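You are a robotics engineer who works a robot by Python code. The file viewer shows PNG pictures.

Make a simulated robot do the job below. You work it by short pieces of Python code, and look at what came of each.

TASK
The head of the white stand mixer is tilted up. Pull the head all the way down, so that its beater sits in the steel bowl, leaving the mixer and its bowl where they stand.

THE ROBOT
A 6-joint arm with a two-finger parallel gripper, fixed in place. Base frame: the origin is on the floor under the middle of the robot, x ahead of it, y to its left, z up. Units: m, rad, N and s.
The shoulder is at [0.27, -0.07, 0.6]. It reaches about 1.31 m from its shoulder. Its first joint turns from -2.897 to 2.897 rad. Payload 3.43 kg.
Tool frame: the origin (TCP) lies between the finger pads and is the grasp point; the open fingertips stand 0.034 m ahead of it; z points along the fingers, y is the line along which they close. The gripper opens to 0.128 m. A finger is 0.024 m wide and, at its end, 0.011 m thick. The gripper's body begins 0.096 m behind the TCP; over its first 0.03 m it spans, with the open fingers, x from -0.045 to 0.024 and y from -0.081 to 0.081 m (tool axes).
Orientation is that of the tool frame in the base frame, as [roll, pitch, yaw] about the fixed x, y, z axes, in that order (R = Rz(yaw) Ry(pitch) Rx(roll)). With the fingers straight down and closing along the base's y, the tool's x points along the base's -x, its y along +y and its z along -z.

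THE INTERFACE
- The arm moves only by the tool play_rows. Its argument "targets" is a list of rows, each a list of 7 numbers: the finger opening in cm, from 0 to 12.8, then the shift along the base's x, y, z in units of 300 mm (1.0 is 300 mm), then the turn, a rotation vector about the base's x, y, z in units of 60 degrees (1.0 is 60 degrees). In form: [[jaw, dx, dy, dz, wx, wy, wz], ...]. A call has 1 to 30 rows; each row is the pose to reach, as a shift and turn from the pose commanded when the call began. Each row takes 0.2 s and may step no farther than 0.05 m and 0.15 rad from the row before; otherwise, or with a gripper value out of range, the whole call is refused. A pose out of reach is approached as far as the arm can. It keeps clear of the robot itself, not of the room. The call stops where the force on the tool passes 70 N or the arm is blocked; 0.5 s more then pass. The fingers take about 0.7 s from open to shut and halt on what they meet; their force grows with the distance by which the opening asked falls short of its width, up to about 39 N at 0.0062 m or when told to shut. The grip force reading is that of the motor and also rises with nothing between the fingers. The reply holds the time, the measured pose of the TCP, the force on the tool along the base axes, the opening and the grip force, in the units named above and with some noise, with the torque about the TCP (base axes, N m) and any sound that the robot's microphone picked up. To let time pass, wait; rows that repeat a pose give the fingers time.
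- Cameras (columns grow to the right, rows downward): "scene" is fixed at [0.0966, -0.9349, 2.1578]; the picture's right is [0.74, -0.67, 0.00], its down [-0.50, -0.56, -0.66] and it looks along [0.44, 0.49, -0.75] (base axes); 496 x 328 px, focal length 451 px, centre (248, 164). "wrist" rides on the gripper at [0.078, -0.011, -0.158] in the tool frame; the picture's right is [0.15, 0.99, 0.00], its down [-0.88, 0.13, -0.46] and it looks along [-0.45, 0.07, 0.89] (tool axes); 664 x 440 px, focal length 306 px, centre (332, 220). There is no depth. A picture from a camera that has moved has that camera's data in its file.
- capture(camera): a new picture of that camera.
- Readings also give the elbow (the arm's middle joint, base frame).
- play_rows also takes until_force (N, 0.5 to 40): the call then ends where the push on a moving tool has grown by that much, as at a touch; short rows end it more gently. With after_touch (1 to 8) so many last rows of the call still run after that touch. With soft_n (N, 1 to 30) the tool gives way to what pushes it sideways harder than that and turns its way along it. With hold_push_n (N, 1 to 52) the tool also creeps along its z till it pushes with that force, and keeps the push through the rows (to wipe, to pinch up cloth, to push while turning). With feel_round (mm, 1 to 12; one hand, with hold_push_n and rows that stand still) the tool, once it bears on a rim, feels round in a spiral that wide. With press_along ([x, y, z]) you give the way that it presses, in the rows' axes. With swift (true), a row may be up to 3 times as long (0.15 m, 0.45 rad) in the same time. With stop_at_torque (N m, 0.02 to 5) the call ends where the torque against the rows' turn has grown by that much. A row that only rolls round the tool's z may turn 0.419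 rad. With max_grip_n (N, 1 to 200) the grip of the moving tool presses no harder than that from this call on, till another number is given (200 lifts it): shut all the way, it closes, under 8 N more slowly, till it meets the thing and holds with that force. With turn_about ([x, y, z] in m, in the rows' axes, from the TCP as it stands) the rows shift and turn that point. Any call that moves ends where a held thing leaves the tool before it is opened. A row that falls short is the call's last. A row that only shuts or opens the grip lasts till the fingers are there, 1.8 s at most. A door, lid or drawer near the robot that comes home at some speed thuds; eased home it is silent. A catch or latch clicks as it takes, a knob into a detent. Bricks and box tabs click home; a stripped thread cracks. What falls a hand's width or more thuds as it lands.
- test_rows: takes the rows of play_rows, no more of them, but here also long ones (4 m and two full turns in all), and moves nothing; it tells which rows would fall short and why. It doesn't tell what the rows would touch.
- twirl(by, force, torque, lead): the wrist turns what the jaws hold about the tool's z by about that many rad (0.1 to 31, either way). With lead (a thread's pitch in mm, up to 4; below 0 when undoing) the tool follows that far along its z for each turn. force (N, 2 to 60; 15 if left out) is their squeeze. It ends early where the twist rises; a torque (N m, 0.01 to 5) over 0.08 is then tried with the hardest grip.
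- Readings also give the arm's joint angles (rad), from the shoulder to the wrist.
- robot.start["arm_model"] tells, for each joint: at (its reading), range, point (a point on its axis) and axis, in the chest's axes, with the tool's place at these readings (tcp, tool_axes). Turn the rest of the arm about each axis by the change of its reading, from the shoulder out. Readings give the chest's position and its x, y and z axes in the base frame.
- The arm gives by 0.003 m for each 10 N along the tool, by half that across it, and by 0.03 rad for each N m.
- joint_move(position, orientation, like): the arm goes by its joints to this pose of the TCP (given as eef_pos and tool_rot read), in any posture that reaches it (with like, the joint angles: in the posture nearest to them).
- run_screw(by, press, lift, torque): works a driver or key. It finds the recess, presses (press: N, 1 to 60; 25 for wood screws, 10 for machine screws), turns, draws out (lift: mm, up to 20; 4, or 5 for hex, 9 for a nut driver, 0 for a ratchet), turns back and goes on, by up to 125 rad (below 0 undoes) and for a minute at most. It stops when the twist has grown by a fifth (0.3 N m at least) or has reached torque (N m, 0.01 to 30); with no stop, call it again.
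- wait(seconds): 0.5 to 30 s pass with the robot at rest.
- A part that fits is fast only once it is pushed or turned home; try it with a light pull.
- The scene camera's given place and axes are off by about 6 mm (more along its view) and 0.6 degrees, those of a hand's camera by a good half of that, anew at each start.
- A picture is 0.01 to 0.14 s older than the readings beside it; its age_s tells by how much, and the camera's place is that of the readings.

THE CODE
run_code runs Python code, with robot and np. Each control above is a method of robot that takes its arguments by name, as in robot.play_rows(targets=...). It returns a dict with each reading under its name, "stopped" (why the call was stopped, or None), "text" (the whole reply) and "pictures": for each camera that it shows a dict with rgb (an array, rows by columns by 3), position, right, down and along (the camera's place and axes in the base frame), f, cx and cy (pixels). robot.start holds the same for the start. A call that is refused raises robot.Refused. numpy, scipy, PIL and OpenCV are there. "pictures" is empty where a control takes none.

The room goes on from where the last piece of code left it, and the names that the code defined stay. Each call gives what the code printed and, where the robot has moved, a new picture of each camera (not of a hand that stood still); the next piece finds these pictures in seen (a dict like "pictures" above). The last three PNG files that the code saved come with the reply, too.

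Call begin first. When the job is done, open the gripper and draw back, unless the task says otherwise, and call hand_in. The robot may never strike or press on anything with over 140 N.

Request:
begin()

```text
The code runs in /workdir/runs/start0.
clock: 0.0
eef_pos: [0.4065, -0.4403, 0.9263]
tool_rot: [3.141, -0.003, 3.139]
force: [0.0, 0.4, -0.5]
ft_torque: [0.0, -0.03, -0.05]
opening: 0.1281
grasp_force: 0.0
joint angles: [1.218, -0.246, 0.0, 1.881, -0.002, 1.506, -1.218]
elbow: [0.2367, 0.0211, 1.1661]
chest position: [0.2706, -0.0015, 0.5981]
chest axes: [[1.0, 0.0, -0.0011], [0.0, 1.0, 0.0011], [0.0011, -0.0011, 1.0]]
at 0 s; pictures: scene, wrist
```

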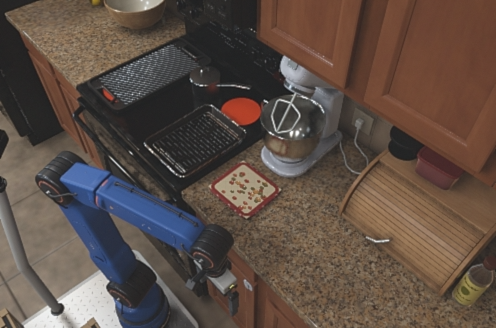

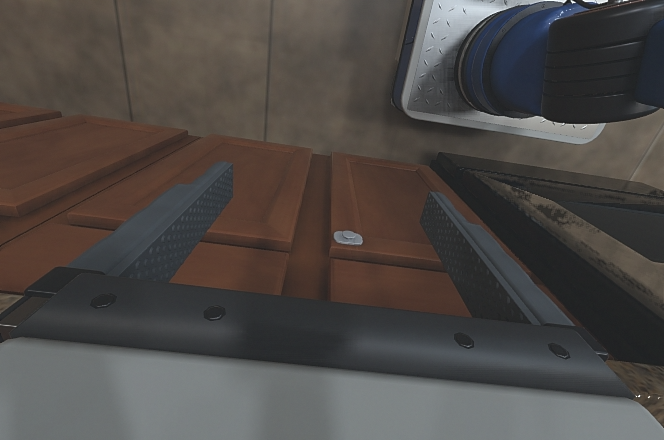

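```python
from PIL import Image
s=robot.start
for k,v in s.items():
    if k!='pictures': print(k,v)
for k,p in s['pictures'].items():
    print(k,{a:b for a,b in p.items() if a!='rgb'})
im=Image.fromarray(s['pictures']['scene']['rgb'])
im.crop((220,20,400,200)).resize((1080,1080),Image.LANCZOS).save('crop.png')
im.resize((1488,984),Image.LANCZOS).save('full.png')
```

```text
stopped None
text clock: 0.0
eef_pos: [0.4065, -0.4403, 0.9263]
tool_rot: [3.141, -0.003, 3.139]
force: [0.0, 0.4, -0.5]
ft_torque: [0.0, -0.03, -0.05]
opening: 0.1281
grasp_force: 0.0
joint angles: [1.218, -0.246, 0.0, 1.881, -0.002, 1.506, -1.218]
elbow: [0.2367, 0.0211, 1.1661]
chest position: [0.2706, -0.0015, 0.5981]
chest axes: [[1.0, 0.0, -0.0011], [0.0, 1.0, 0.0011], [0.0011, -0.0011, 1.0]]
clock 0.0
eef_pos [0.4065, -0.4403, 0.9263]
tool_rot [3.141, -0.003, 3.139]
force [0.0, 0.4, -0.5]
ft_torque [0.0, -0.03, -0.05]
opening 0.1281
grasp_force 0.0
joint angles [1.218, -0.246, 0.0, 1.881, -0.002, 1.506, -1.218]
elbow [0.2367, 0.0211, 1.1661]
chest position [0.2706, -0.0015, 0.5981]
chest axes [[1.0, 0.0, -0.0011], [0.0, 1.0, 0.0011], [0.0011, -0.0011, 1.0]]
arm_model {'at': [1.21772, -0.24644, 0.0, 1.88094, -0.00122, 1.50552, -1.21772], 'range': [[-2.86234, 2.86234], [-1.46608, 2.05949], [0.0, 0.0], [0.03491, 2.56563], [-2.86234, 2.86234], [-2.00713, 2.00713], [-3.00197, 3.00197]], 'point': [[-0.0005, -0.0695, -0.1634], [-0.0007, -0.0693, 0.0016], [-0.0154, -0.0298, 0.1681], [-0.0346, 0.0215, 0.5675], [0.0202, -0.1273, 0.6026], [0.1347, -0.4378, 0.582], [0.1347, -0.438, 0.512]], 'axis': [[0.0011, -0.0011, -1.0], [0.9383, 0.3458, 0.0007], [0.0, 0.0, 0.0], [0.9383, 0.3458, 0.0007], [0.3451, -0.9365, -0.0622], [0.9383, 0.3458, -0.0005], [0.0006, -0.003, -1.0]], 'slides': [False, False, False, False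, False, False, False], 'tcp': [0.1348, -0.4386, 0.331], 'tool_axes': [[-1.0, 0.0, -0.0006], [0.0, 1.0, -0.003], [0.0006, -0.003, -1.0]]}
scene {'position': array([ 0.0966, -0.9349,  2.1578]), 'right': array([ 0.7445, -0.6676,  0.    ]), 'down': array([-0.5016, -0.5594, -0.6599]), 'along': array([ 0.4406,  0.4913, -0.7513]), 'f': 450.6, 'cx': 248.0, 'cy': 164.0, 'age_s': 0.035}
wrist {'position': array([ 0.328 , -0.4519,  1.0844]), 'right': array([-0.1464,  0.9892, -0.0017]), 'down': array([0.8817, 0.1312, 0.4533]), 'along': array([ 0.4486,  0.0648, -0.8913]), 'f': 305.9, 'cx': 332.0, 'cy': 220.0, 'age_s': 0.045}
at 0 s; pictures: crop.png, full.png
```

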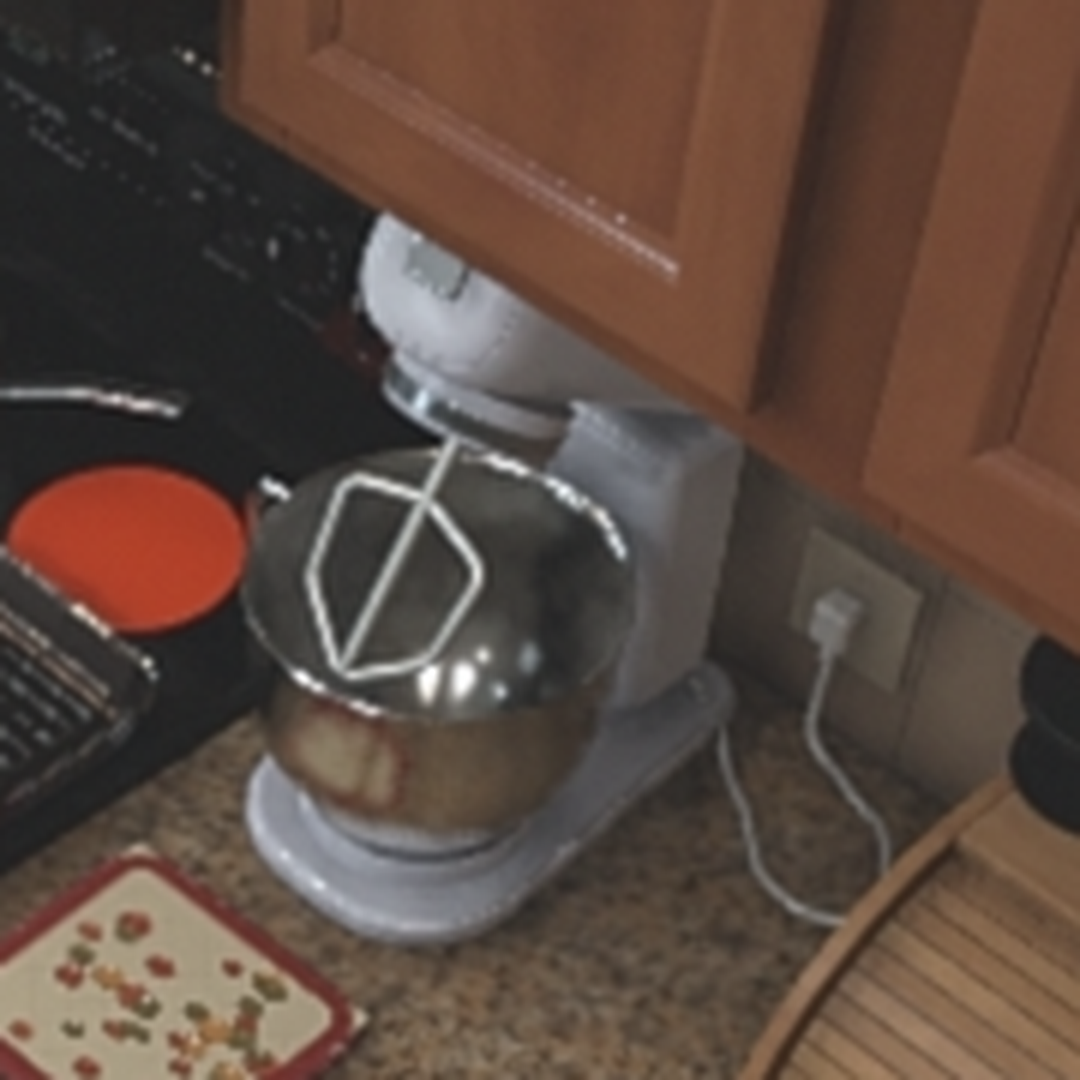

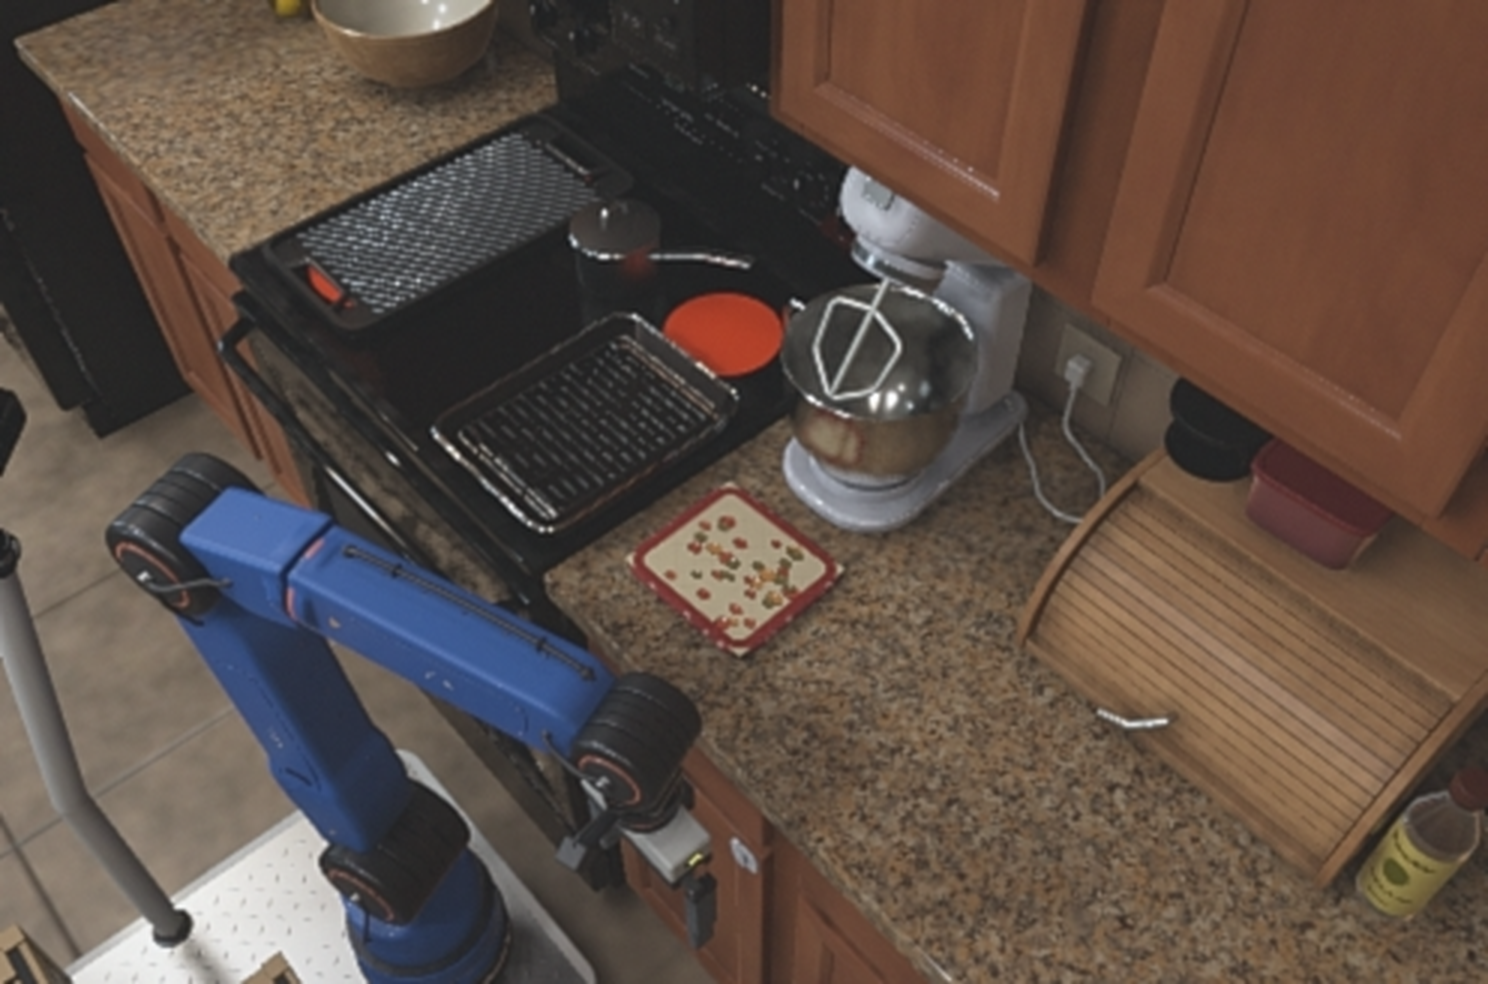

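```python
from scipy.spatial.transform import Rotation as Rot
def ray(p,u,v):
    d=p['along']+p['right']*(u-p['cx'])/p['f']+p['down']*(v-p['cy'])/p['f']
    return p['position'],d/np.linalg.norm(d)
def atz(p,u,v,z):
    o,d=ray(p,u,v); return o+d*(z-o[2])/d[2]
def proj(p,X):
    d=np.array(X)-p['position']; z=d@p['along']
    return np.array([p['cx']+p['f']*(d@p['right'])/z,p['cy']+p['f']*(d@p['down'])/z])
S0=s['pictures']['scene']
for n,(u,v) in dict(corner=(548,575),edge=(940,975),edge2=(780,810),basefront=(815,510),baseback=(1025,410),pot=(735,570),wall=(1110,440),bread=(1020,640),bread2=(1325,885),farcorner=(18,42)).items():
    print(n,[atz(S0,u/3,v/3,z).round(3) for z in (0.88,0.92)])
for n,(u,v) in dict(cabL=(775,115),cabR=(1035,272),cab3=(1440,520)).items():
    print(n,[atz(S0,u/3,v/3,z).round(3) for z in (1.3,1.37,1.45)])
```

```text
corner [array([ 0.584, -0.041,  0.88 ]), array([ 0.568, -0.069,  0.92 ])]
edge [array([ 0.575, -0.683,  0.88 ]), array([ 0.56 , -0.691,  0.92 ])]
edge2 [array([ 0.579, -0.453,  0.88 ]), array([ 0.564, -0.468,  0.92 ])]
basefront [array([ 0.892, -0.18 ,  0.88 ]), array([ 0.867, -0.204,  0.92 ])]
baseback [array([ 1.221, -0.241,  0.88 ]), array([ 1.186, -0.262,  0.92 ])]
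pot [array([ 0.755, -0.185,  0.88 ]), array([ 0.734, -0.208,  0.92 ])]
wall [array([ 1.261, -0.35 ,  0.88 ]), array([ 1.225, -0.369,  0.92 ])]
bread [array([ 0.931, -0.479,  0.88 ]), array([ 0.905, -0.493,  0.92 ])]
bread2 [array([ 0.929, -0.878,  0.88 ]), array([ 0.903, -0.88 ,  0.92 ])]
farcorner [array([0.596, 1.555, 0.88 ]), array([0.58 , 1.477, 0.92 ])]
cabL [array([1.   , 0.021, 1.3  ]), array([ 0.926, -0.057,  1.37 ]), array([ 0.842, -0.146,  1.45 ])]
cabR [array([ 1.006, -0.351,  1.3  ]), array([ 0.932, -0.398,  1.37 ]), array([ 0.847, -0.453,  1.45 ])]
cab3 [array([ 1.009, -0.782,  1.3  ]), array([ 0.934, -0.795,  1.37 ]), array([ 0.849, -0.809,  1.45 ])]
at 0 s; pictures: none, as the robot has not moved
```

```python
def Rm(rpy): return Rot.from_euler('xyz',rpy).as_matrix()
last=dict(s)
cmd={'p':np.array(s['eef_pos']),'R':Rm(s['tool_rot']),'jaw':12.8}
def show(r):
    print({k:r.get(k) for k in ['clock','eef_pos','tool_rot','force','ft_torque','opening','grasp_force','joint angles','elbow','stopped']})
def mkrows(p,R,jaw=None,step=0.03,astep=0.1,n=None):
    jaw=cmd['jaw'] if jaw is None else jaw
    dp=np.array(p)-cmd['p']; rv=Rot.from_matrix(R@cmd['R'].T).as_rotvec()
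    if n is None: n=int(max(1,np.ceil(np.linalg.norm(dp)/step),np.ceil(np.linalg.norm(rv)/astep)))
    return [[float(jaw)]+list(map(float,dp*(i/n)/0.3))+list(map(float,rv*(i/n)/(np.pi/3))) for i in range(1,n+1)]
def go(p,R=None,jaw=None,step=0.03,astep=0.1,n=None,**kw):
    global last
    R=cmd['R'] if R is None else R
    rows=mkrows(p,R,jaw,step,astep,n)
    assert len(rows)<=30,len(rows)
    r=robot.play_rows(targets=rows,**kw); last=r
    cmd['jaw']=rows[-1][0]
    if r['stopped'] or kw:
        cmd['p']=np.array(r['eef_pos']); cmd['R']=Rm(r['tool_rot'])
    else:
        cmd['p']=np.array(p,float); cmd['R']=R
    show(r); return r
def test(p,R,n=10):
    print(robot.test_rows(targets=mkrows(p,R,n=n))['text'])
Rdown=np.diag([-1.,1,-1])
def Rt(pitch,yaw,roll=0):
    # pitch: deg forward from straight down; yaw about z; roll about tool z
    return Rot.from_euler('z',yaw,degrees=True).as_matrix()@Rot.from_euler('y',-pitch,degrees=True).as_matrix()@Rdown@Rot.from_euler('z',roll,degrees=True).as_matrix()
go([0.4065,-0.4403,1.15])
test([0.62,-0.48,1.22],Rt(55,30))
```

```text
{'clock': 2.9, 'eef_pos': [0.4063, -0.4389, 1.1522], 'tool_rot': [3.141, -0.003, 3.139], 'force': [0.3, -0.1, 0.0], 'ft_torque': [-0.01, 0.03, 0.02], 'opening': 0.1281, 'grasp_force': 0.1, 'joint angles': [1.22, -0.148, 0.0, 1.316, -0.002, 1.972, -1.22], 'elbow': [0.2523, -0.0324, 1.1718], 'stopped': None}
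every row is in reach
at 3 s; pictures: scene, wrist
```

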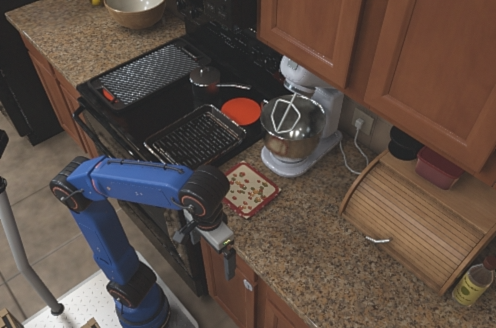

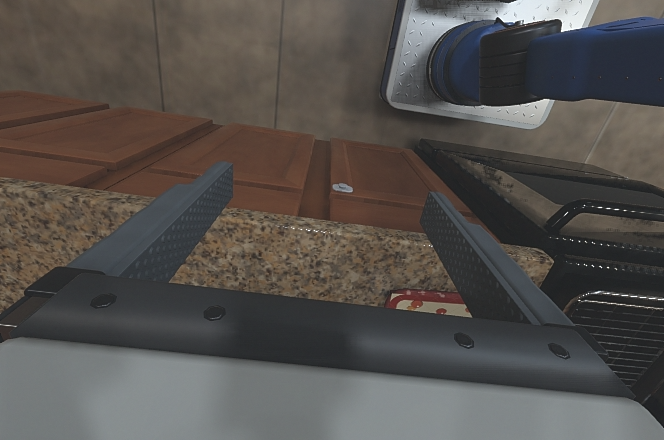

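```python
test([0.68,-0.50,1.27],Rt(65,35))
r=go([0.68,-0.50,1.27],Rt(65,35))
```

```text
every row is in reach
{'clock': 6.0, 'eef_pos': [0.6813, -0.4995, 1.2718], 'tool_rot': [3.136, 1.136, -2.534], 'force': [0.1, -0.1, 0.4], 'ft_torque': [-0.03, -0.02, 0.0], 'opening': 0.1281, 'grasp_force': 0.1, 'joint angles': [1.19, 0.22, 0.0, 0.948, 1.237, 1.936, -1.283], 'elbow': [0.3325, -0.2288, 1.1511], 'stopped': None}
at 6 s; pictures: scene, wrist
```

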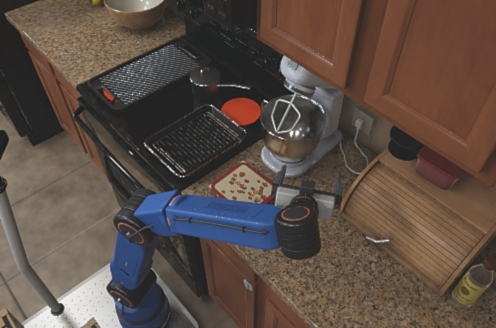

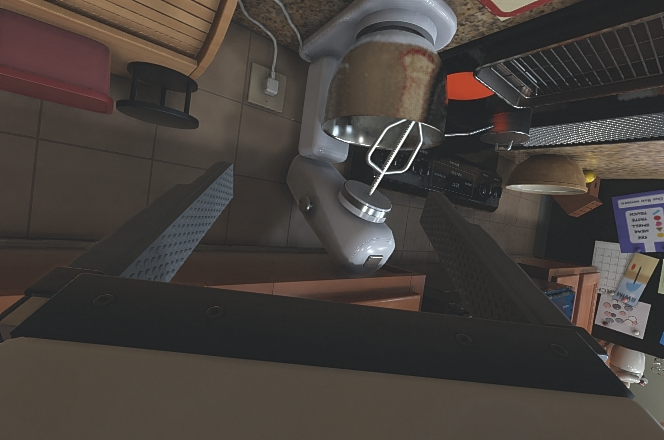

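```python
W1=seen['wrist']
def crop(p,box,k=5,name='crop.png',flip=False,gamma=0.8,grid=20):
    from PIL import ImageDraw
    a=(255*(p['rgb']/255.)**gamma).astype(np.uint8)
    im=Image.fromarray(a).crop(box).resize(((box[2]-box[0])*k,(box[3]-box[1])*k),Image.LANCZOS)
    if flip: im=im.rotate(180)
    d=ImageDraw.Draw(im)
    W,H=im.size
    if grid:
        for u in range(-(-box[0]//grid)*grid,box[2],grid):
            x=(u-box[0])*k
            if flip:x=W-x
            d.line([(x,0),(x,10)],fill='yellow'); d.text((x+2,10),str(u),fill='yellow')
        for v in range(-(-box[1]//grid)*grid,box[3],grid):
            y=(v-box[1])*k
            if flip:y=H-y
            d.line([(0,y),(10,y)],fill='yellow'); d.text((12,y-5),str(v),fill='yellow')
    im.save(name); return im
crop(W1,(260,0,480,300),4,flip=True)
print({a:b for a,b in W1.items() if a!='rgb'})
```

```text
{'position': array([ 0.5417, -0.6104,  1.2693]), 'right': array([-0.6197,  0.7738, -0.1312]), 'down': array([-0.1088,  0.0809,  0.9908]), 'along': array([0.7773, 0.6283, 0.0341]), 'f': 305.9, 'cx': 332.0, 'cy': 220.0, 'age_s': 0.031}
at 6 s; pictures: crop.png
```

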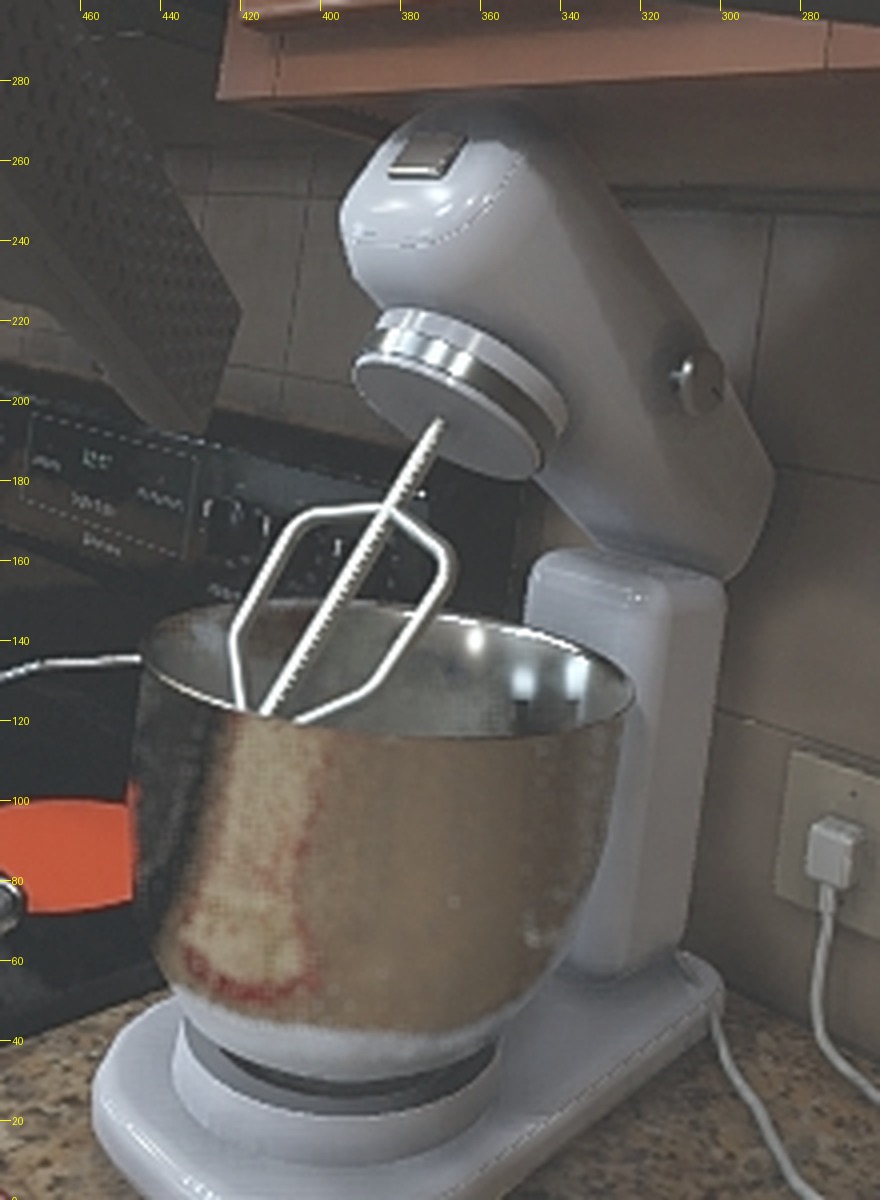

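```python
def tri(*obs):
    A=np.zeros((3,3));b=np.zeros(3);rs=[]
    for p,u,v in obs:
        o,d=ray(p,u,v);M=np.eye(3)-np.outer(d,d);A+=M;b+=M@o;rs.append((o,M))
    X=np.linalg.solve(A,b)
    return X.round(4),[round(float(np.linalg.norm(M@(X-o))),4) for o,M in rs]
def w1(x,y): return (W1,480-x/4,300-y/4)
def s0(x,y): return (S0,220+x/6,20+y/6)
print('badge',tri(w1(428,155),s0(437,268)))
print('beater top junction',tri(w1(388,510),s0(425,497)))
print('cab corner',tri(w1(217,99),s0(222,108)))
print('plug',tri(w1(832,850),s0(835,618)))
r=go([0.70,-0.22,1.27],Rt(65,0))
W2=seen['wrist'] if False else None
```

```text
badge (array([ 0.922 , -0.2034,  1.3531]), [0.006, 0.006])
beater top junction (array([ 0.9375, -0.1944,  1.1903]), [0.0073, 0.0073])
cab corner (array([ 0.9056, -0.0615,  1.3799]), [0.0084, 0.0084])
plug (array([ 1.2092, -0.3033,  1.0087]), [0.0041, 0.0041])
{'clock': 8.6, 'eef_pos': [0.6985, -0.2178, 1.2703], 'tool_rot': [-3.14, 1.137, 3.141], 'force': [-1.2, 0.1, 0.2], 'ft_torque': [-0.03, 0.01, -0.03], 'opening': 0.1281, 'grasp_force': 0.0, 'joint angles': [0.635, -0.403, 0.0, 1.567, 0.674, 1.038, -0.686], 'elbow': [0.1214, 0.0386, 1.1441], 'stopped': None}
at 9 s; pictures: scene, wrist
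```

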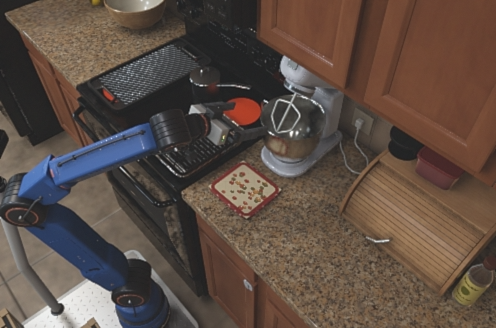

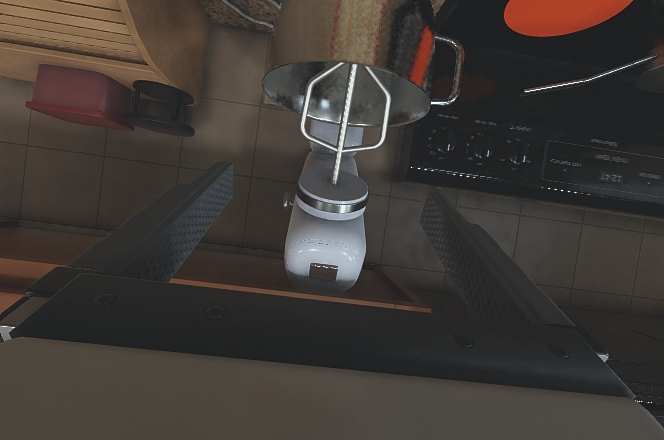

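```python
W2=seen['wrist']
crop(W2,(250,40,470,330),4,flip=True)
print({a:b for a,b in W2.items() if a!='rgb'})
```

```text
{'position': array([ 0.5217, -0.2295,  1.2659]), 'right': array([-0.0589,  0.9894, -0.1328]), 'down': array([-0.0435,  0.1303,  0.9906]), 'along': array([0.9973, 0.0641, 0.0354]), 'f': 305.9, 'cx': 332.0, 'cy': 220.0, 'age_s': 0.028}
at 9 s; pictures: crop.png
```

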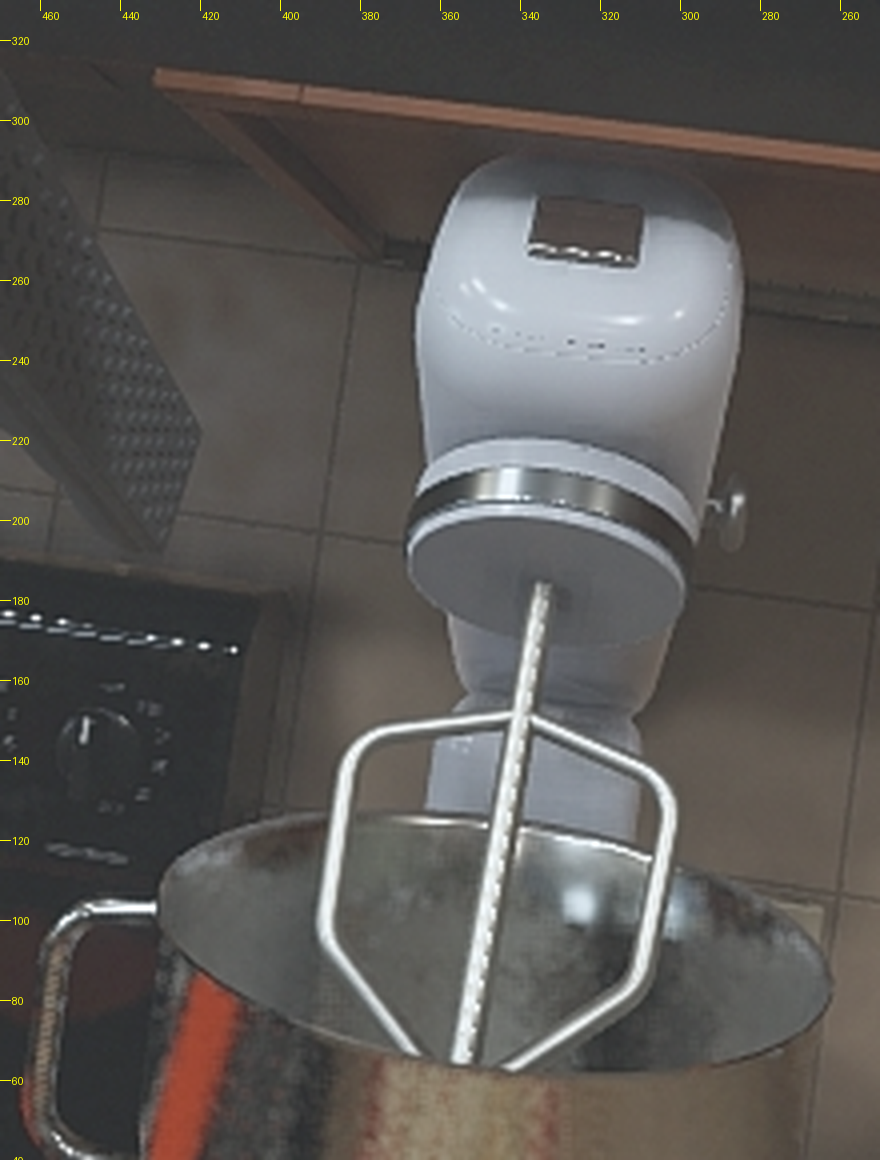

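```python
def w2(x,y): return (W2,470-x/4,330-y/4)
print('badge',tri(w1(428,155),w2(586,232)))
print('junction',tri(w1(388,510),w2(524,716)))
print('shaft top',tri(w1(441,420),w2(543,586)))
print('cab corner',tri(w1(217,99),w2(156,85)))
print('knob',tri(w1(701,381),w2(733,513)))
r=go([0.72,-0.45,1.26],Rt(68,30))
test([0.85,-0.45,1.25],Rt(70,60))
r=go([0.85,-0.45,1.25],Rt(70,60))
```

```text
badge (array([ 0.9116, -0.2064,  1.3492]), [0.0017, 0.0017])
junction (array([ 0.9158, -0.207 ,  1.1918]), [0.0008, 0.0008])
shaft top (array([ 0.9417, -0.2061,  1.2323]), [0.0015, 0.0015])
cab corner (array([ 0.8924, -0.0673,  1.3747]), [0.0013, 0.0013])
knob (array([ 1.0458, -0.2763,  1.2655]), [0.0017, 0.0017])
{'clock': 10.6, 'eef_pos': [0.7187, -0.4508, 1.2627], 'tool_rot': [-3.128, 1.184, -2.604], 'force': [0.2, -0.4, -0.5], 'ft_torque': [0.01, -0.05, 0.0], 'opening': 0.1281, 'grasp_force': 0.1, 'joint angles': [1.11, 0.101, 0.0, 1.152, 1.22, 1.742, -1.304], 'elbow': [0.3145, -0.1615, 1.1656], 'stopped': None}
would fall short: row 10 (row 10: joint 5 at its end (1 is at the shoulder); short by 0.011 m and 0.052 rad; no clear posture reaches the last pose from here; it does with the tool turned by [0.122, -0.14, -0.175] rad about the base axes)
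{'clock': 12.3, 'eef_pos': [0.8395, -0.4484, 1.2527], 'tool_rot': [-3.124, 1.225, -2.136], 'force': [0.1, 1.4, 0.0], 'ft_torque': [0.01, 0.0, -0.04], 'opening': 0.1281, 'grasp_force': 0.0, 'joint angles': [0.92, 0.471, 0.0, 0.653, 1.379, 2.009, -1.234], 'elbow': [0.4524, -0.3071, 1.0898], 'stopped': None}
at 12 s; pictures: scene, wrist
```

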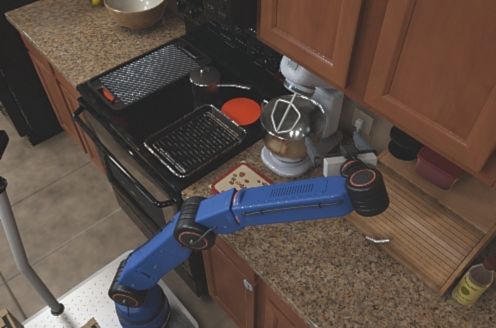

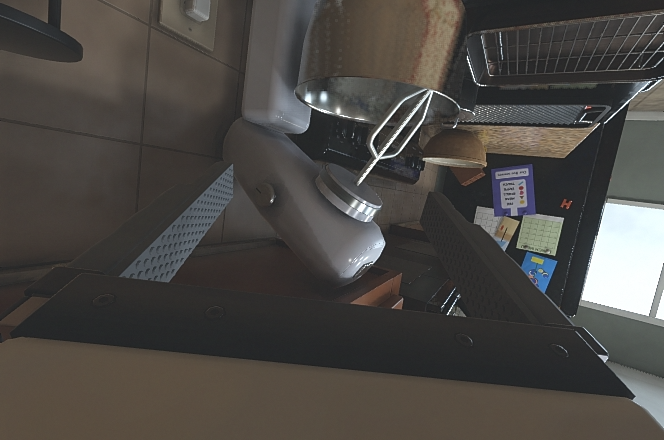

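```python
W3=seen['wrist']
cmd['p']=np.array(last['eef_pos']);cmd['R']=Rm(last['tool_rot'])
crop(W3,(200,40,490,320),4,flip=True,gamma=0.6)
import cv2
from PIL import ImageDraw
def rect(p,y,name,xr=(0.84,1.24),zr=(0.9,1.42),k=2000,gamma=0.6,pts=None):
    xs=np.arange(xr[0],xr[1],1/k);zs=np.arange(zr[1],zr[0],-1/k)
    X,Z=np.meshgrid(xs,zs);D=np.stack([X,np.full_like(X,y),Z],-1)-p['position']
    zz=D@p['along'];u=p['cx']+p['f']*(D@p['right'])/zz-0.5;v=p['cy']+p['f']*(D@p['down'])/zz-0.5
    a=cv2.remap(p['rgb'],u.astype('f4'),v.astype('f4'),cv2.INTER_CUBIC)
    im=Image.fromarray((255*(a/255.)**gamma).astype('u1'));d=ImageDraw.Draw(im)
    for x in np.arange(np.ceil(xr[0]*20)/20,xr[1],0.05):
        d.line([((x-xr[0])*k,0),((x-xr[0])*k,im.size[1])],fill=(120,120,0));d.text(((x-xr[0])*k+2,2),'%.2f'%x,fill='yellow')
    for z in np.arange(np.ceil(zr[0]*20)/20,zr[1],0.05):
        d.line([(0,(zr[1]-z)*k),(im.size[0],(zr[1]-z)*k)],fill=(120,120,0));d.text((2,(zr[1]-z)*k+2),'%.2f'%z,fill='yellow')
    im.save(name);return im
rect(W3,-0.206,'r3.png');rect(W1,-0.206,'r1.png')
print({a:b for a,b in W3.items() if a!='rgb'})
```

```text
{'position': array([ 0.7511, -0.6012,  1.2317]), 'right': array([-0.8525,  0.5026, -0.1437]), 'down': array([-0.1859, -0.0345,  0.982 ]), 'along': array([0.4886, 0.8638, 0.1228]), 'f': 305.9, 'cx': 332.0, 'cy': 220.0, 'age_s': 0.023}
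at 12 s; pictures: crop.png, r3.png, r1.png
```

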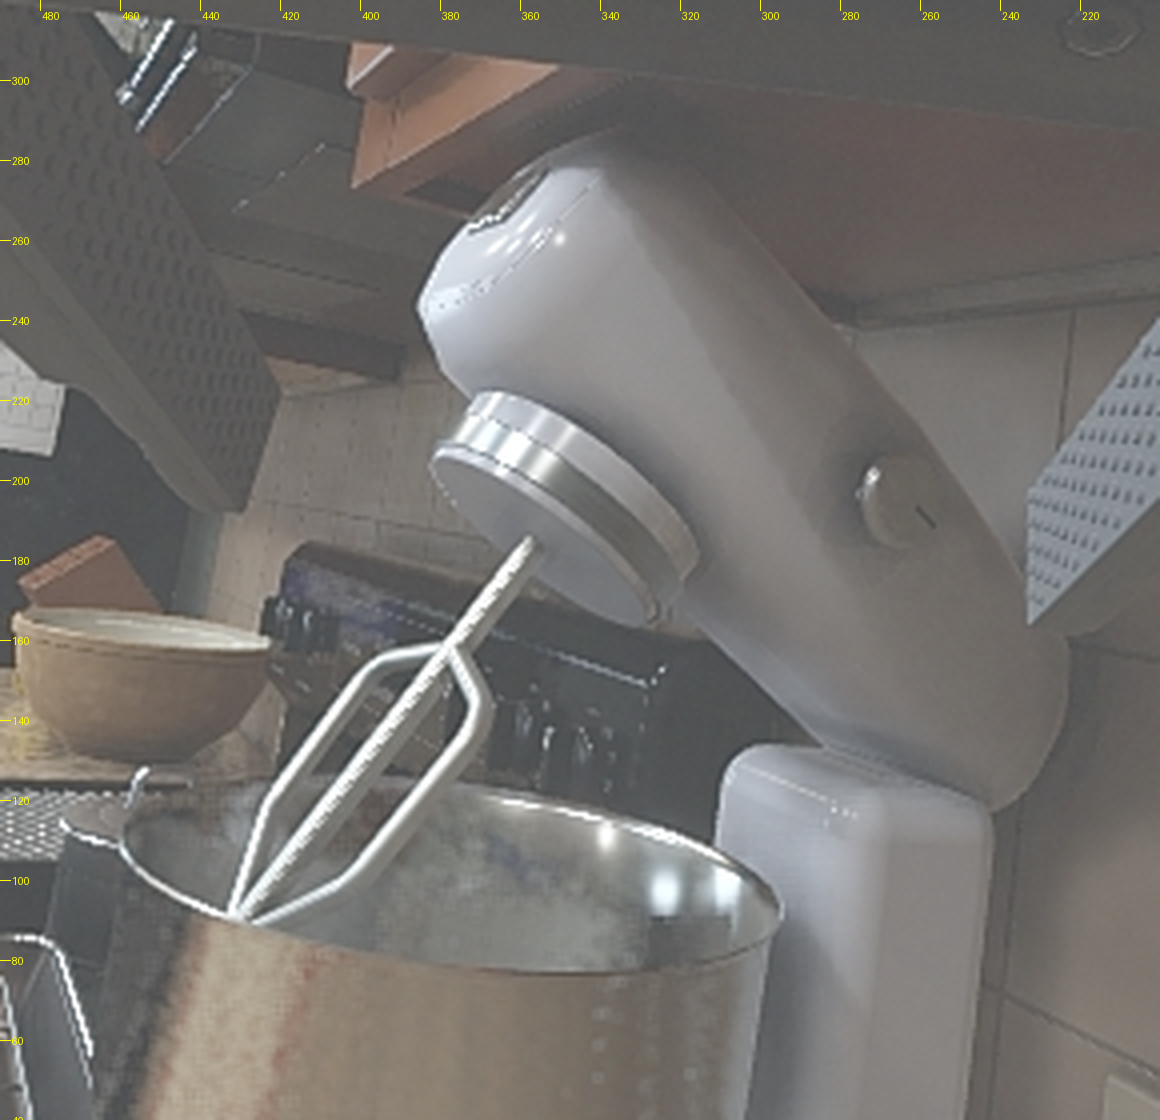

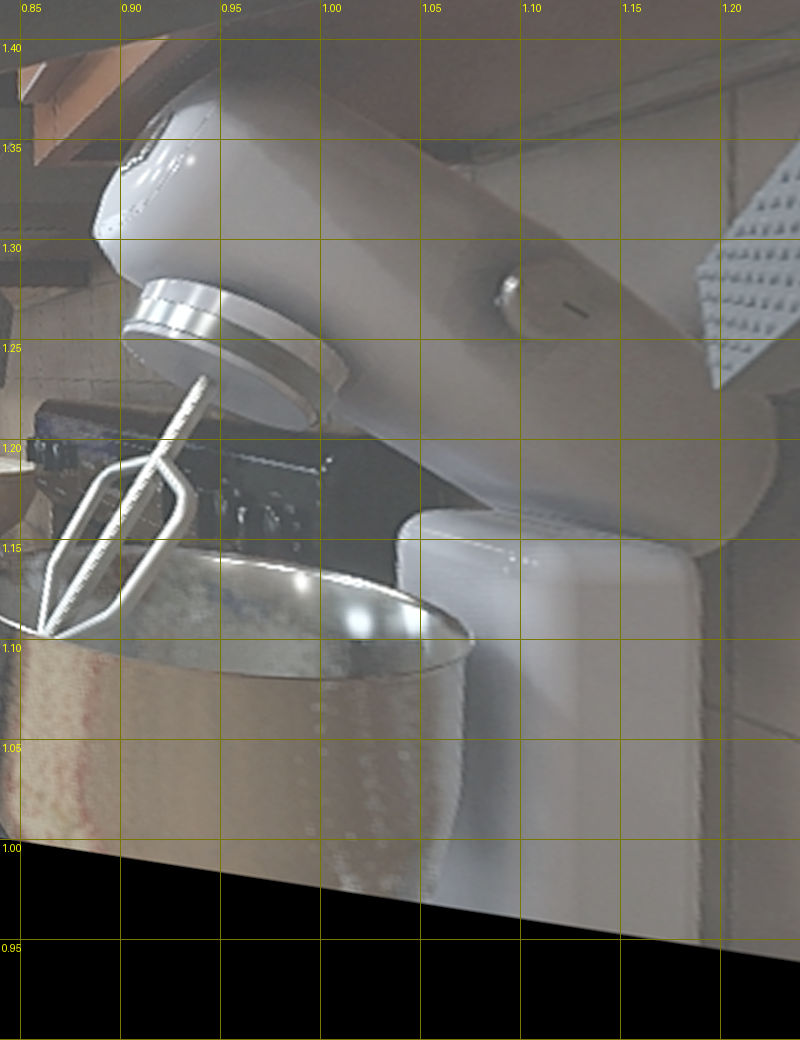

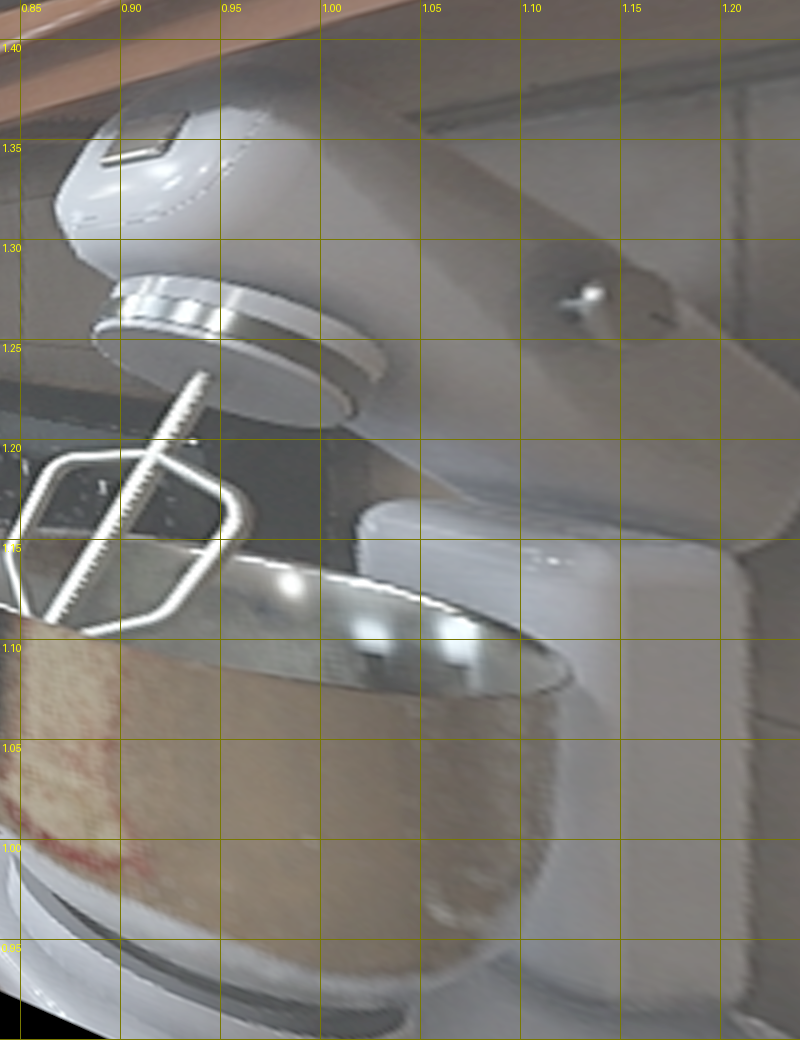

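```python
def w3(x,y): return (W3,490-x/4,320-y/4)
print('cab corner',tri(w1(217,99),w2(156,85),w3(353,187)))
print('door corner',tri(w1(241,28),w3(352,95)))
print('junction',tri(w1(388,510),w2(524,716),w3(449,651)))
print('shaft top',tri(w1(441,420),w2(543,586),w3(532,540)))
print('knob',tri(w1(701,381),w2(733,513),w3(903,502)))
def atx(o,x):
    o,d=ray(*o);return (o+d*(x-o[0])/d[0]).round(4)
def aty(o,y):
    o,d=ray(*o);return (o+d*(y-o[1])/d[1]).round(4)
for x in (0.93,0.95,0.97): print(atx(w2(416,330),x),atx(w2(744,280),x))
print('column',atx(w2(428,790),1.07),atx(w2(640,790),1.07))
# bowl rim fit
from scipy.optimize import least_squares
rim=[w1(141,655),w1(200,700),w1(400,735),w1(550,729),w1(634,690),w1(540,632),w1(420,609),w1(220,604),
     w2(158,900),w2(250,1003),w2(600,1073),w2(760,1051),w2(832,985),w2(620,848),w2(420,817),w2(250,826),
     w3(120,845),w3(190,897),w3(560,973),w3(720,959),w3(783,912),w3(640,828),w3(510,800)]
def f(q):
    out=[]
    for o in rim:
        X=atz(*o,q[2]);out.append(np.hypot(X[0]-q[0],X[1]-q[1])-q[3])
    return out
q=least_squares(f,[0.94,-0.206,1.12,0.11]);print(q.x,np.round(q.fun,3))
# column's visible side (y about -0.25)
for y in(-0.245,-0.255):
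  print('col back',aty(w3(990,830),y),aty(w1(725,600),y),'col corner',aty(w3(870,850),y),aty(w1(660,610),y))
```

```text
cab corner (array([ 0.8945, -0.066 ,  1.3752]), [0.0017, 0.0013, 0.0007])
door corner (array([ 0.8795, -0.0979,  1.406 ]), [0.0006, 0.0006])
junction (array([ 0.9171, -0.2067,  1.1911]), [0.0015, 0.0004, 0.0012])
shaft top (array([ 0.9423, -0.2059,  1.2319]), [0.0019, 0.0011, 0.0008])
knob (array([ 1.0483, -0.276 ,  1.2646]), [0.0027, 0.001, 0.0018])
[ 0.93   -0.1526  1.3113] [ 0.93   -0.2597  1.3417]
[ 0.95   -0.1489  1.3135] [ 0.95   -0.2612  1.3454]
[ 0.97   -0.1451  1.3157] [ 0.97   -0.2627  1.3491]
column [ 1.07   -0.1601  1.1231] [ 1.07   -0.2535  1.137 ]
[ 0.93313727 -0.20431297  1.12289432  0.10826801] [-0.001 -0.    -0.006 -0.007  0.003  0.01   0.008  0.011 -0.001  0.001
  0.     0.001  0.002 -0.006 -0.006  0.001  0.    -0.001  0.003  0.004
  0.003 -0.007 -0.013]
col back [ 1.1437 -0.245   1.1436] [ 1.1461 -0.245   1.1453] col corner [ 1.0817 -0.245   1.1355] [ 1.0823 -0.245   1.1444]
col back [ 1.1327 -0.255   1.1461] [ 1.1296 -0.255   1.1487] col corner [ 1.0724 -0.255   1.1382] [ 1.0675 -0.255   1.1479]
at 12 s; pictures: none, as the robot has not moved
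```

```python
r=go([0.72,-0.43,1.27],Rt(72,28))
test([0.76,-0.206,1.315],Rt(86,0))
r=go([0.76,-0.206,1.315],Rt(86,0))
r=go([0.84,-0.206,1.315],Rt(86,0),step=0.015)
```

```text
{'clock': 14.1, 'eef_pos': [0.7207, -0.4311, 1.2692], 'tool_rot': [3.138, 1.256, -2.655], 'force': [0.5, -0.3, 0.1], 'ft_torque': [0.0, 0.02, 0.0], 'opening': 0.1281, 'grasp_force': 0.0, 'joint angles': [1.103, 0.047, 0.0, 1.237, 1.274, 1.679, -1.306], 'elbow': [0.3009, -0.1328, 1.1696], 'stopped': None}
every row is in reach
{'clock': 16.2, 'eef_pos': [0.7594, -0.2044, 1.3135], 'tool_rot': [3.073, 1.502, 3.071], 'force': [0.4, 0.1, 0.1], 'ft_torque': [0.01, 0.01, -0.01], 'opening': 0.1281, 'grasp_force': 0.1, 'joint angles': [0.51, -0.398, 0.0, 1.669, 0.983, 0.62, -0.918], 'elbow': [0.1137, 0.0183, 1.1435], 'stopped': None}
{'clock': 17.8, 'eef_pos': [0.8402, -0.2058, 1.3131], 'tool_rot': [3.137, 1.503, 3.135], 'force': [-0.3, -0.1, -0.4], 'ft_torque': [-0.02, -0.02, 0.02], 'opening': 0.1281, 'grasp_force': 0.0, 'joint angles': [0.401, -0.279, 0.0, 1.587, 0.911, 0.515, -0.871], 'elbow': [0.1654, -0.024, 1.1648], 'stopped': None}
at 18 s; pictures: scene, wrist
```

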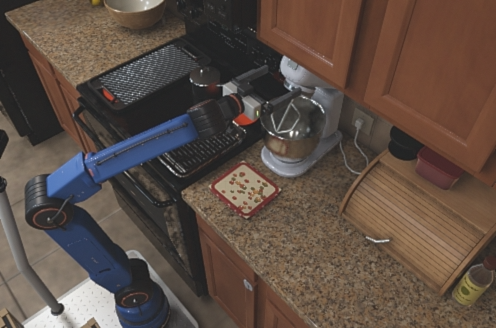

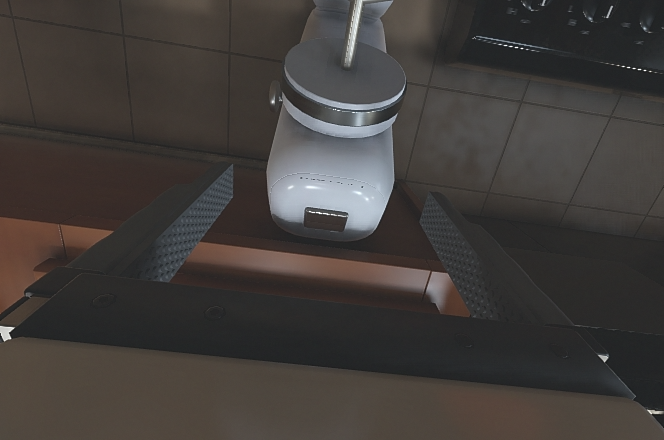

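```python
W4=seen['wrist']
crop(W4,(200,20,460,320),4,flip=True)
P=np.array(last['eef_pos']);R=Rm(last['tool_rot'])
for sy in(-1,1):
    for sx in(-1,1): print(sy,sx,proj(W4,P+R@[sx*0.012,sy*0.064,0.034]).round(1))
print('badge',proj(W4,[0.9116,-0.2064,1.3492]),'shaft',proj(W4,[0.9423,-0.2059,1.2319]))
for x in (0.93,0.95): print(atx((W4,266.5,178),x),atx((W4,394.5,178),x))
```

```text
-1 -1 [237.9 195.8]
-1 1 [238.1 161.9]
1 -1 [419.3 220. ]
1 1 [429.  188.8]
badge [325.05435624 221.41643688] shaft [346.58332483  70.28738029]
[ 0.93   -0.2605  1.3242] [ 0.93   -0.1521  1.3085]
[ 0.95   -0.2638  1.3302] [ 0.95   -0.1469  1.3133]
at 18 s; pictures: crop.png
```

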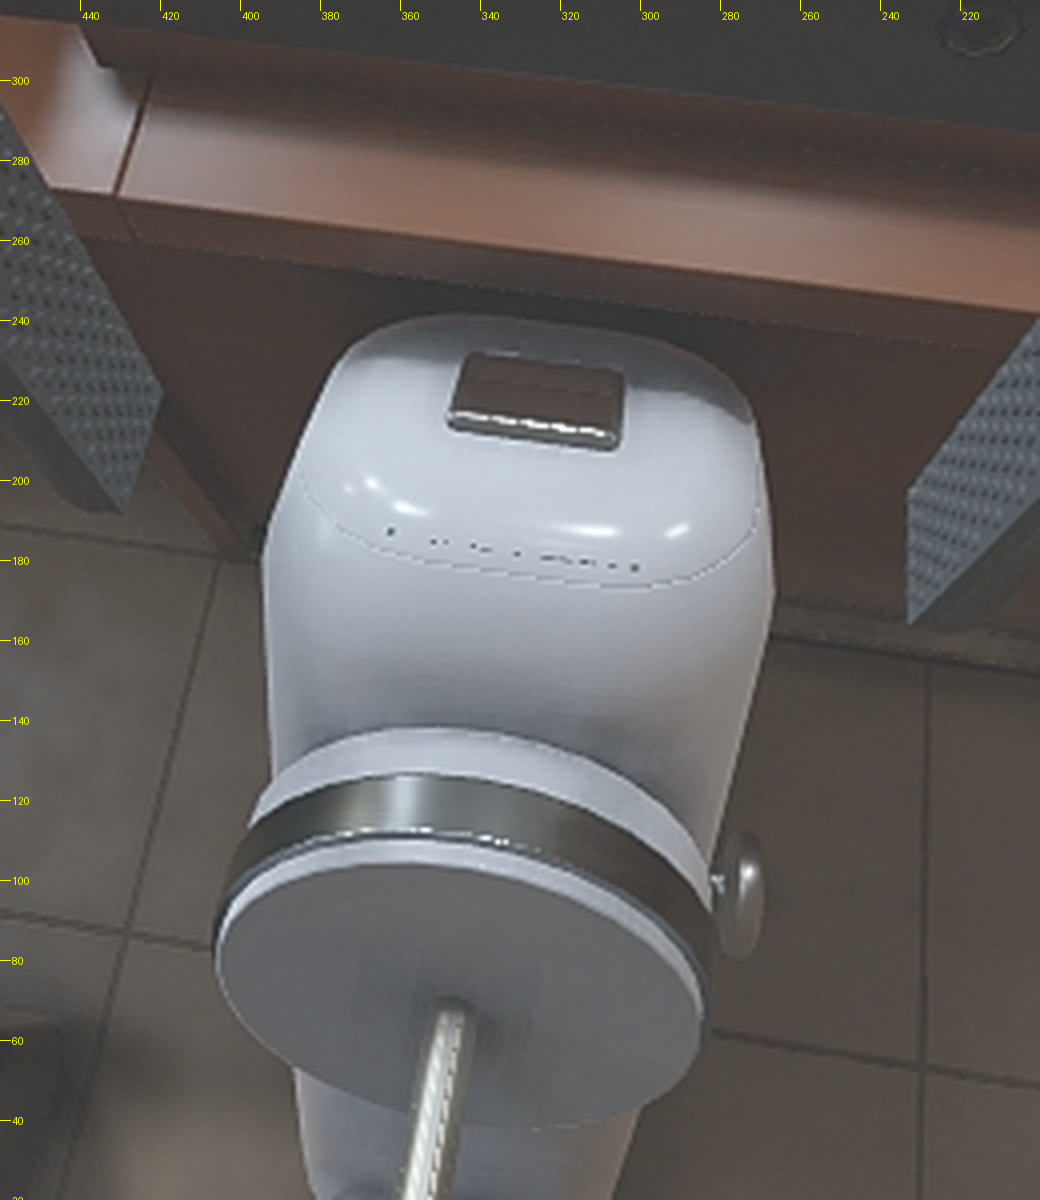

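```python
r=go([0.952,-0.2048,1.316],Rt(86,0),step=0.01,until_force=5)
print(r['text'])
```

```text
{'clock': 23.4, 'eef_pos': [0.9517, -0.2057, 1.3144], 'tool_rot': [3.137, 1.505, 3.138], 'force': [0.5, -0.1, 0.0], 'ft_torque': [0.0, -0.01, 0.0], 'opening': 0.1281, 'grasp_force': 0.0, 'joint angles': [0.302, -0.101, 0.0, 1.429, 0.792, 0.429, -0.766], 'elbow': [0.2577, -0.0654, 1.1776], 'stopped': None}
clock: 23.4
eef_pos: [0.9517, -0.2057, 1.3144]
tool_rot: [3.137, 1.505, 3.138]
force: [0.5, -0.1, 0.0]
ft_torque: [0.0, -0.01, 0.0]
opening: 0.1281
grasp_force: 0.0
joint angles: [0.302, -0.101, 0.0, 1.429, 0.792, 0.429, -0.766]
elbow: [0.2577, -0.0654, 1.1776]
joints allow a turn about the tool's z of: [3.665, -2.269]
chest position: [0.2713, -0.0013, 0.5977]
chest axes: [[1.0, 0.0, -0.0014], [0.0, 1.0, 0.0009], [0.0014, -0.0009, 1.0]]
at 23 s; pictures: scene, wrist
```

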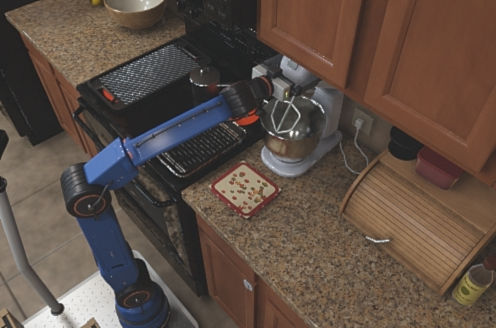

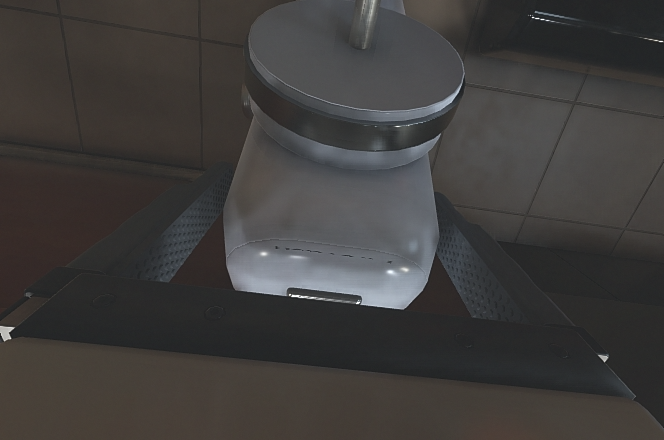

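```python
r=robot.play_rows(targets=[[0,0,0,0,0,0,0]]*6,max_grip_n=35);last=r;show(r);cmd['jaw']=0
r=robot.wait(seconds=0.6);last=r;show(r)
```

```text
{'clock': 25.6, 'eef_pos': [0.9518, -0.2037, 1.3148], 'tool_rot': [3.135, 1.498, -3.127], 'force': [1.6, 0.8, 0.7], 'ft_torque': [0.12, 0.16, -0.06], 'opening': 0.1045, 'grasp_force': 32.0, 'joint angles': [0.312, -0.096, 0.0, 1.421, 0.831, 0.459, -0.801], 'elbow': [0.2587, -0.065, 1.172], 'stopped': None}
{'clock': 26.2, 'eef_pos': [0.9518, -0.2037, 1.3151], 'tool_rot': [-3.137, 1.498, -3.113], 'force': [-2.2, -0.7, 0.9], 'ft_torque': [-0.15, 0.19, 2.18], 'opening': 0.1044, 'grasp_force': 31.7, 'joint angles': [0.312, -0.096, 0.0, 1.421, 0.833, 0.459, -0.803], 'elbow': [0.2587, -0.065, 1.172], 'stopped': None}
at 26 s; pictures: scene, wrist
```

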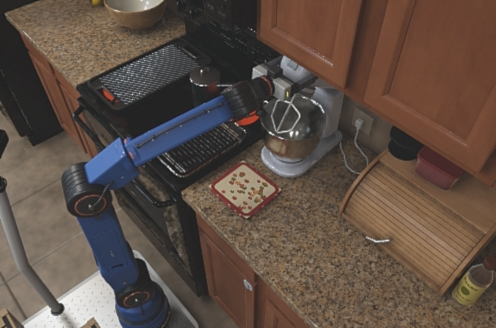

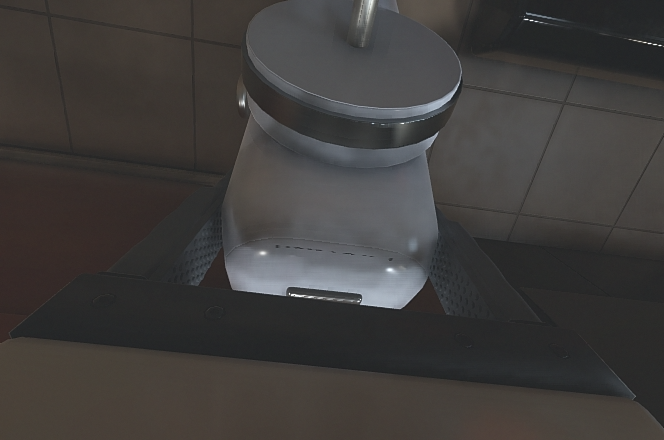

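```python
r=robot.wait(seconds=0.6);last=r;show(r)
H=np.array([1.11,-0.205,1.168])
def arc(deg,n,frac=1.0,**kw):
    global last
    P=np.array(last['eef_pos']);rows=[]
    for i in range(1,n+1):
        a=-np.radians(deg)*i/n
        d=Rot.from_rotvec([0,a,0]).apply(P-H)+H-P
        rows.append([0.]+list(map(float,d/0.3))+[0.,float(frac*a/(np.pi/3)),0.])
    r=robot.play_rows(targets=rows,**kw);last=r;show(r)
    for l in r['text'].split('\n'):
        if l.split(':')[0] not in ('clock','eef_pos','tool_rot','force','ft_torque','opening','grasp_force','joint angles','elbow','chest position','chest axes'): print('  >',l)
    return r
r=arc(4,5,until_force=20)
r=robot.wait(seconds=0.5);last=r;show(r)
```

```text
{'clock': 26.8, 'eef_pos': [0.9516, -0.2039, 1.3147], 'tool_rot': [3.135, 1.5, -3.127], 'force': [-0.1, -6.2, -0.3], 'ft_torque': [0.38, 0.07, -0.72], 'opening': 0.1044, 'grasp_force': 30.3, 'joint angles': [0.312, -0.098, 0.0, 1.424, 0.833, 0.457, -0.803], 'elbow': [0.2597, -0.067, 1.1768], 'stopped': None}
{'clock': 28.3, 'eef_pos': [0.9415, -0.2034, 1.3055], 'tool_rot': [0.876, 1.57, 0.897], 'force': [1.7, -2.1, -1.0], 'ft_torque': [0.23, -0.18, 0.03], 'opening': 0.1045, 'grasp_force': 32.0, 'joint angles': [0.319, -0.131, 0.0, 1.513, 1.093, 0.384, -1.058], 'elbow': [0.2426, -0.0597, 1.1724], 'stopped': None}
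  > joints allow a turn about the tool's z of: [4.014, -1.92]
{'clock': 28.9, 'eef_pos': [0.9414, -0.2031, 1.305], 'tool_rot': [2.635, 1.567, 2.655], 'force': [1.4, -2.0, 0.1], 'ft_torque': [0.43, -0.1, -0.84], 'opening': 0.1043, 'grasp_force': 30.9, 'joint angles': [0.319, -0.131, 0.0, 1.511, 1.08, 0.387, -1.047], 'elbow': [0.2426, -0.0597, 1.1724], 'stopped': None}
at 29 s; pictures: scene, wrist
```

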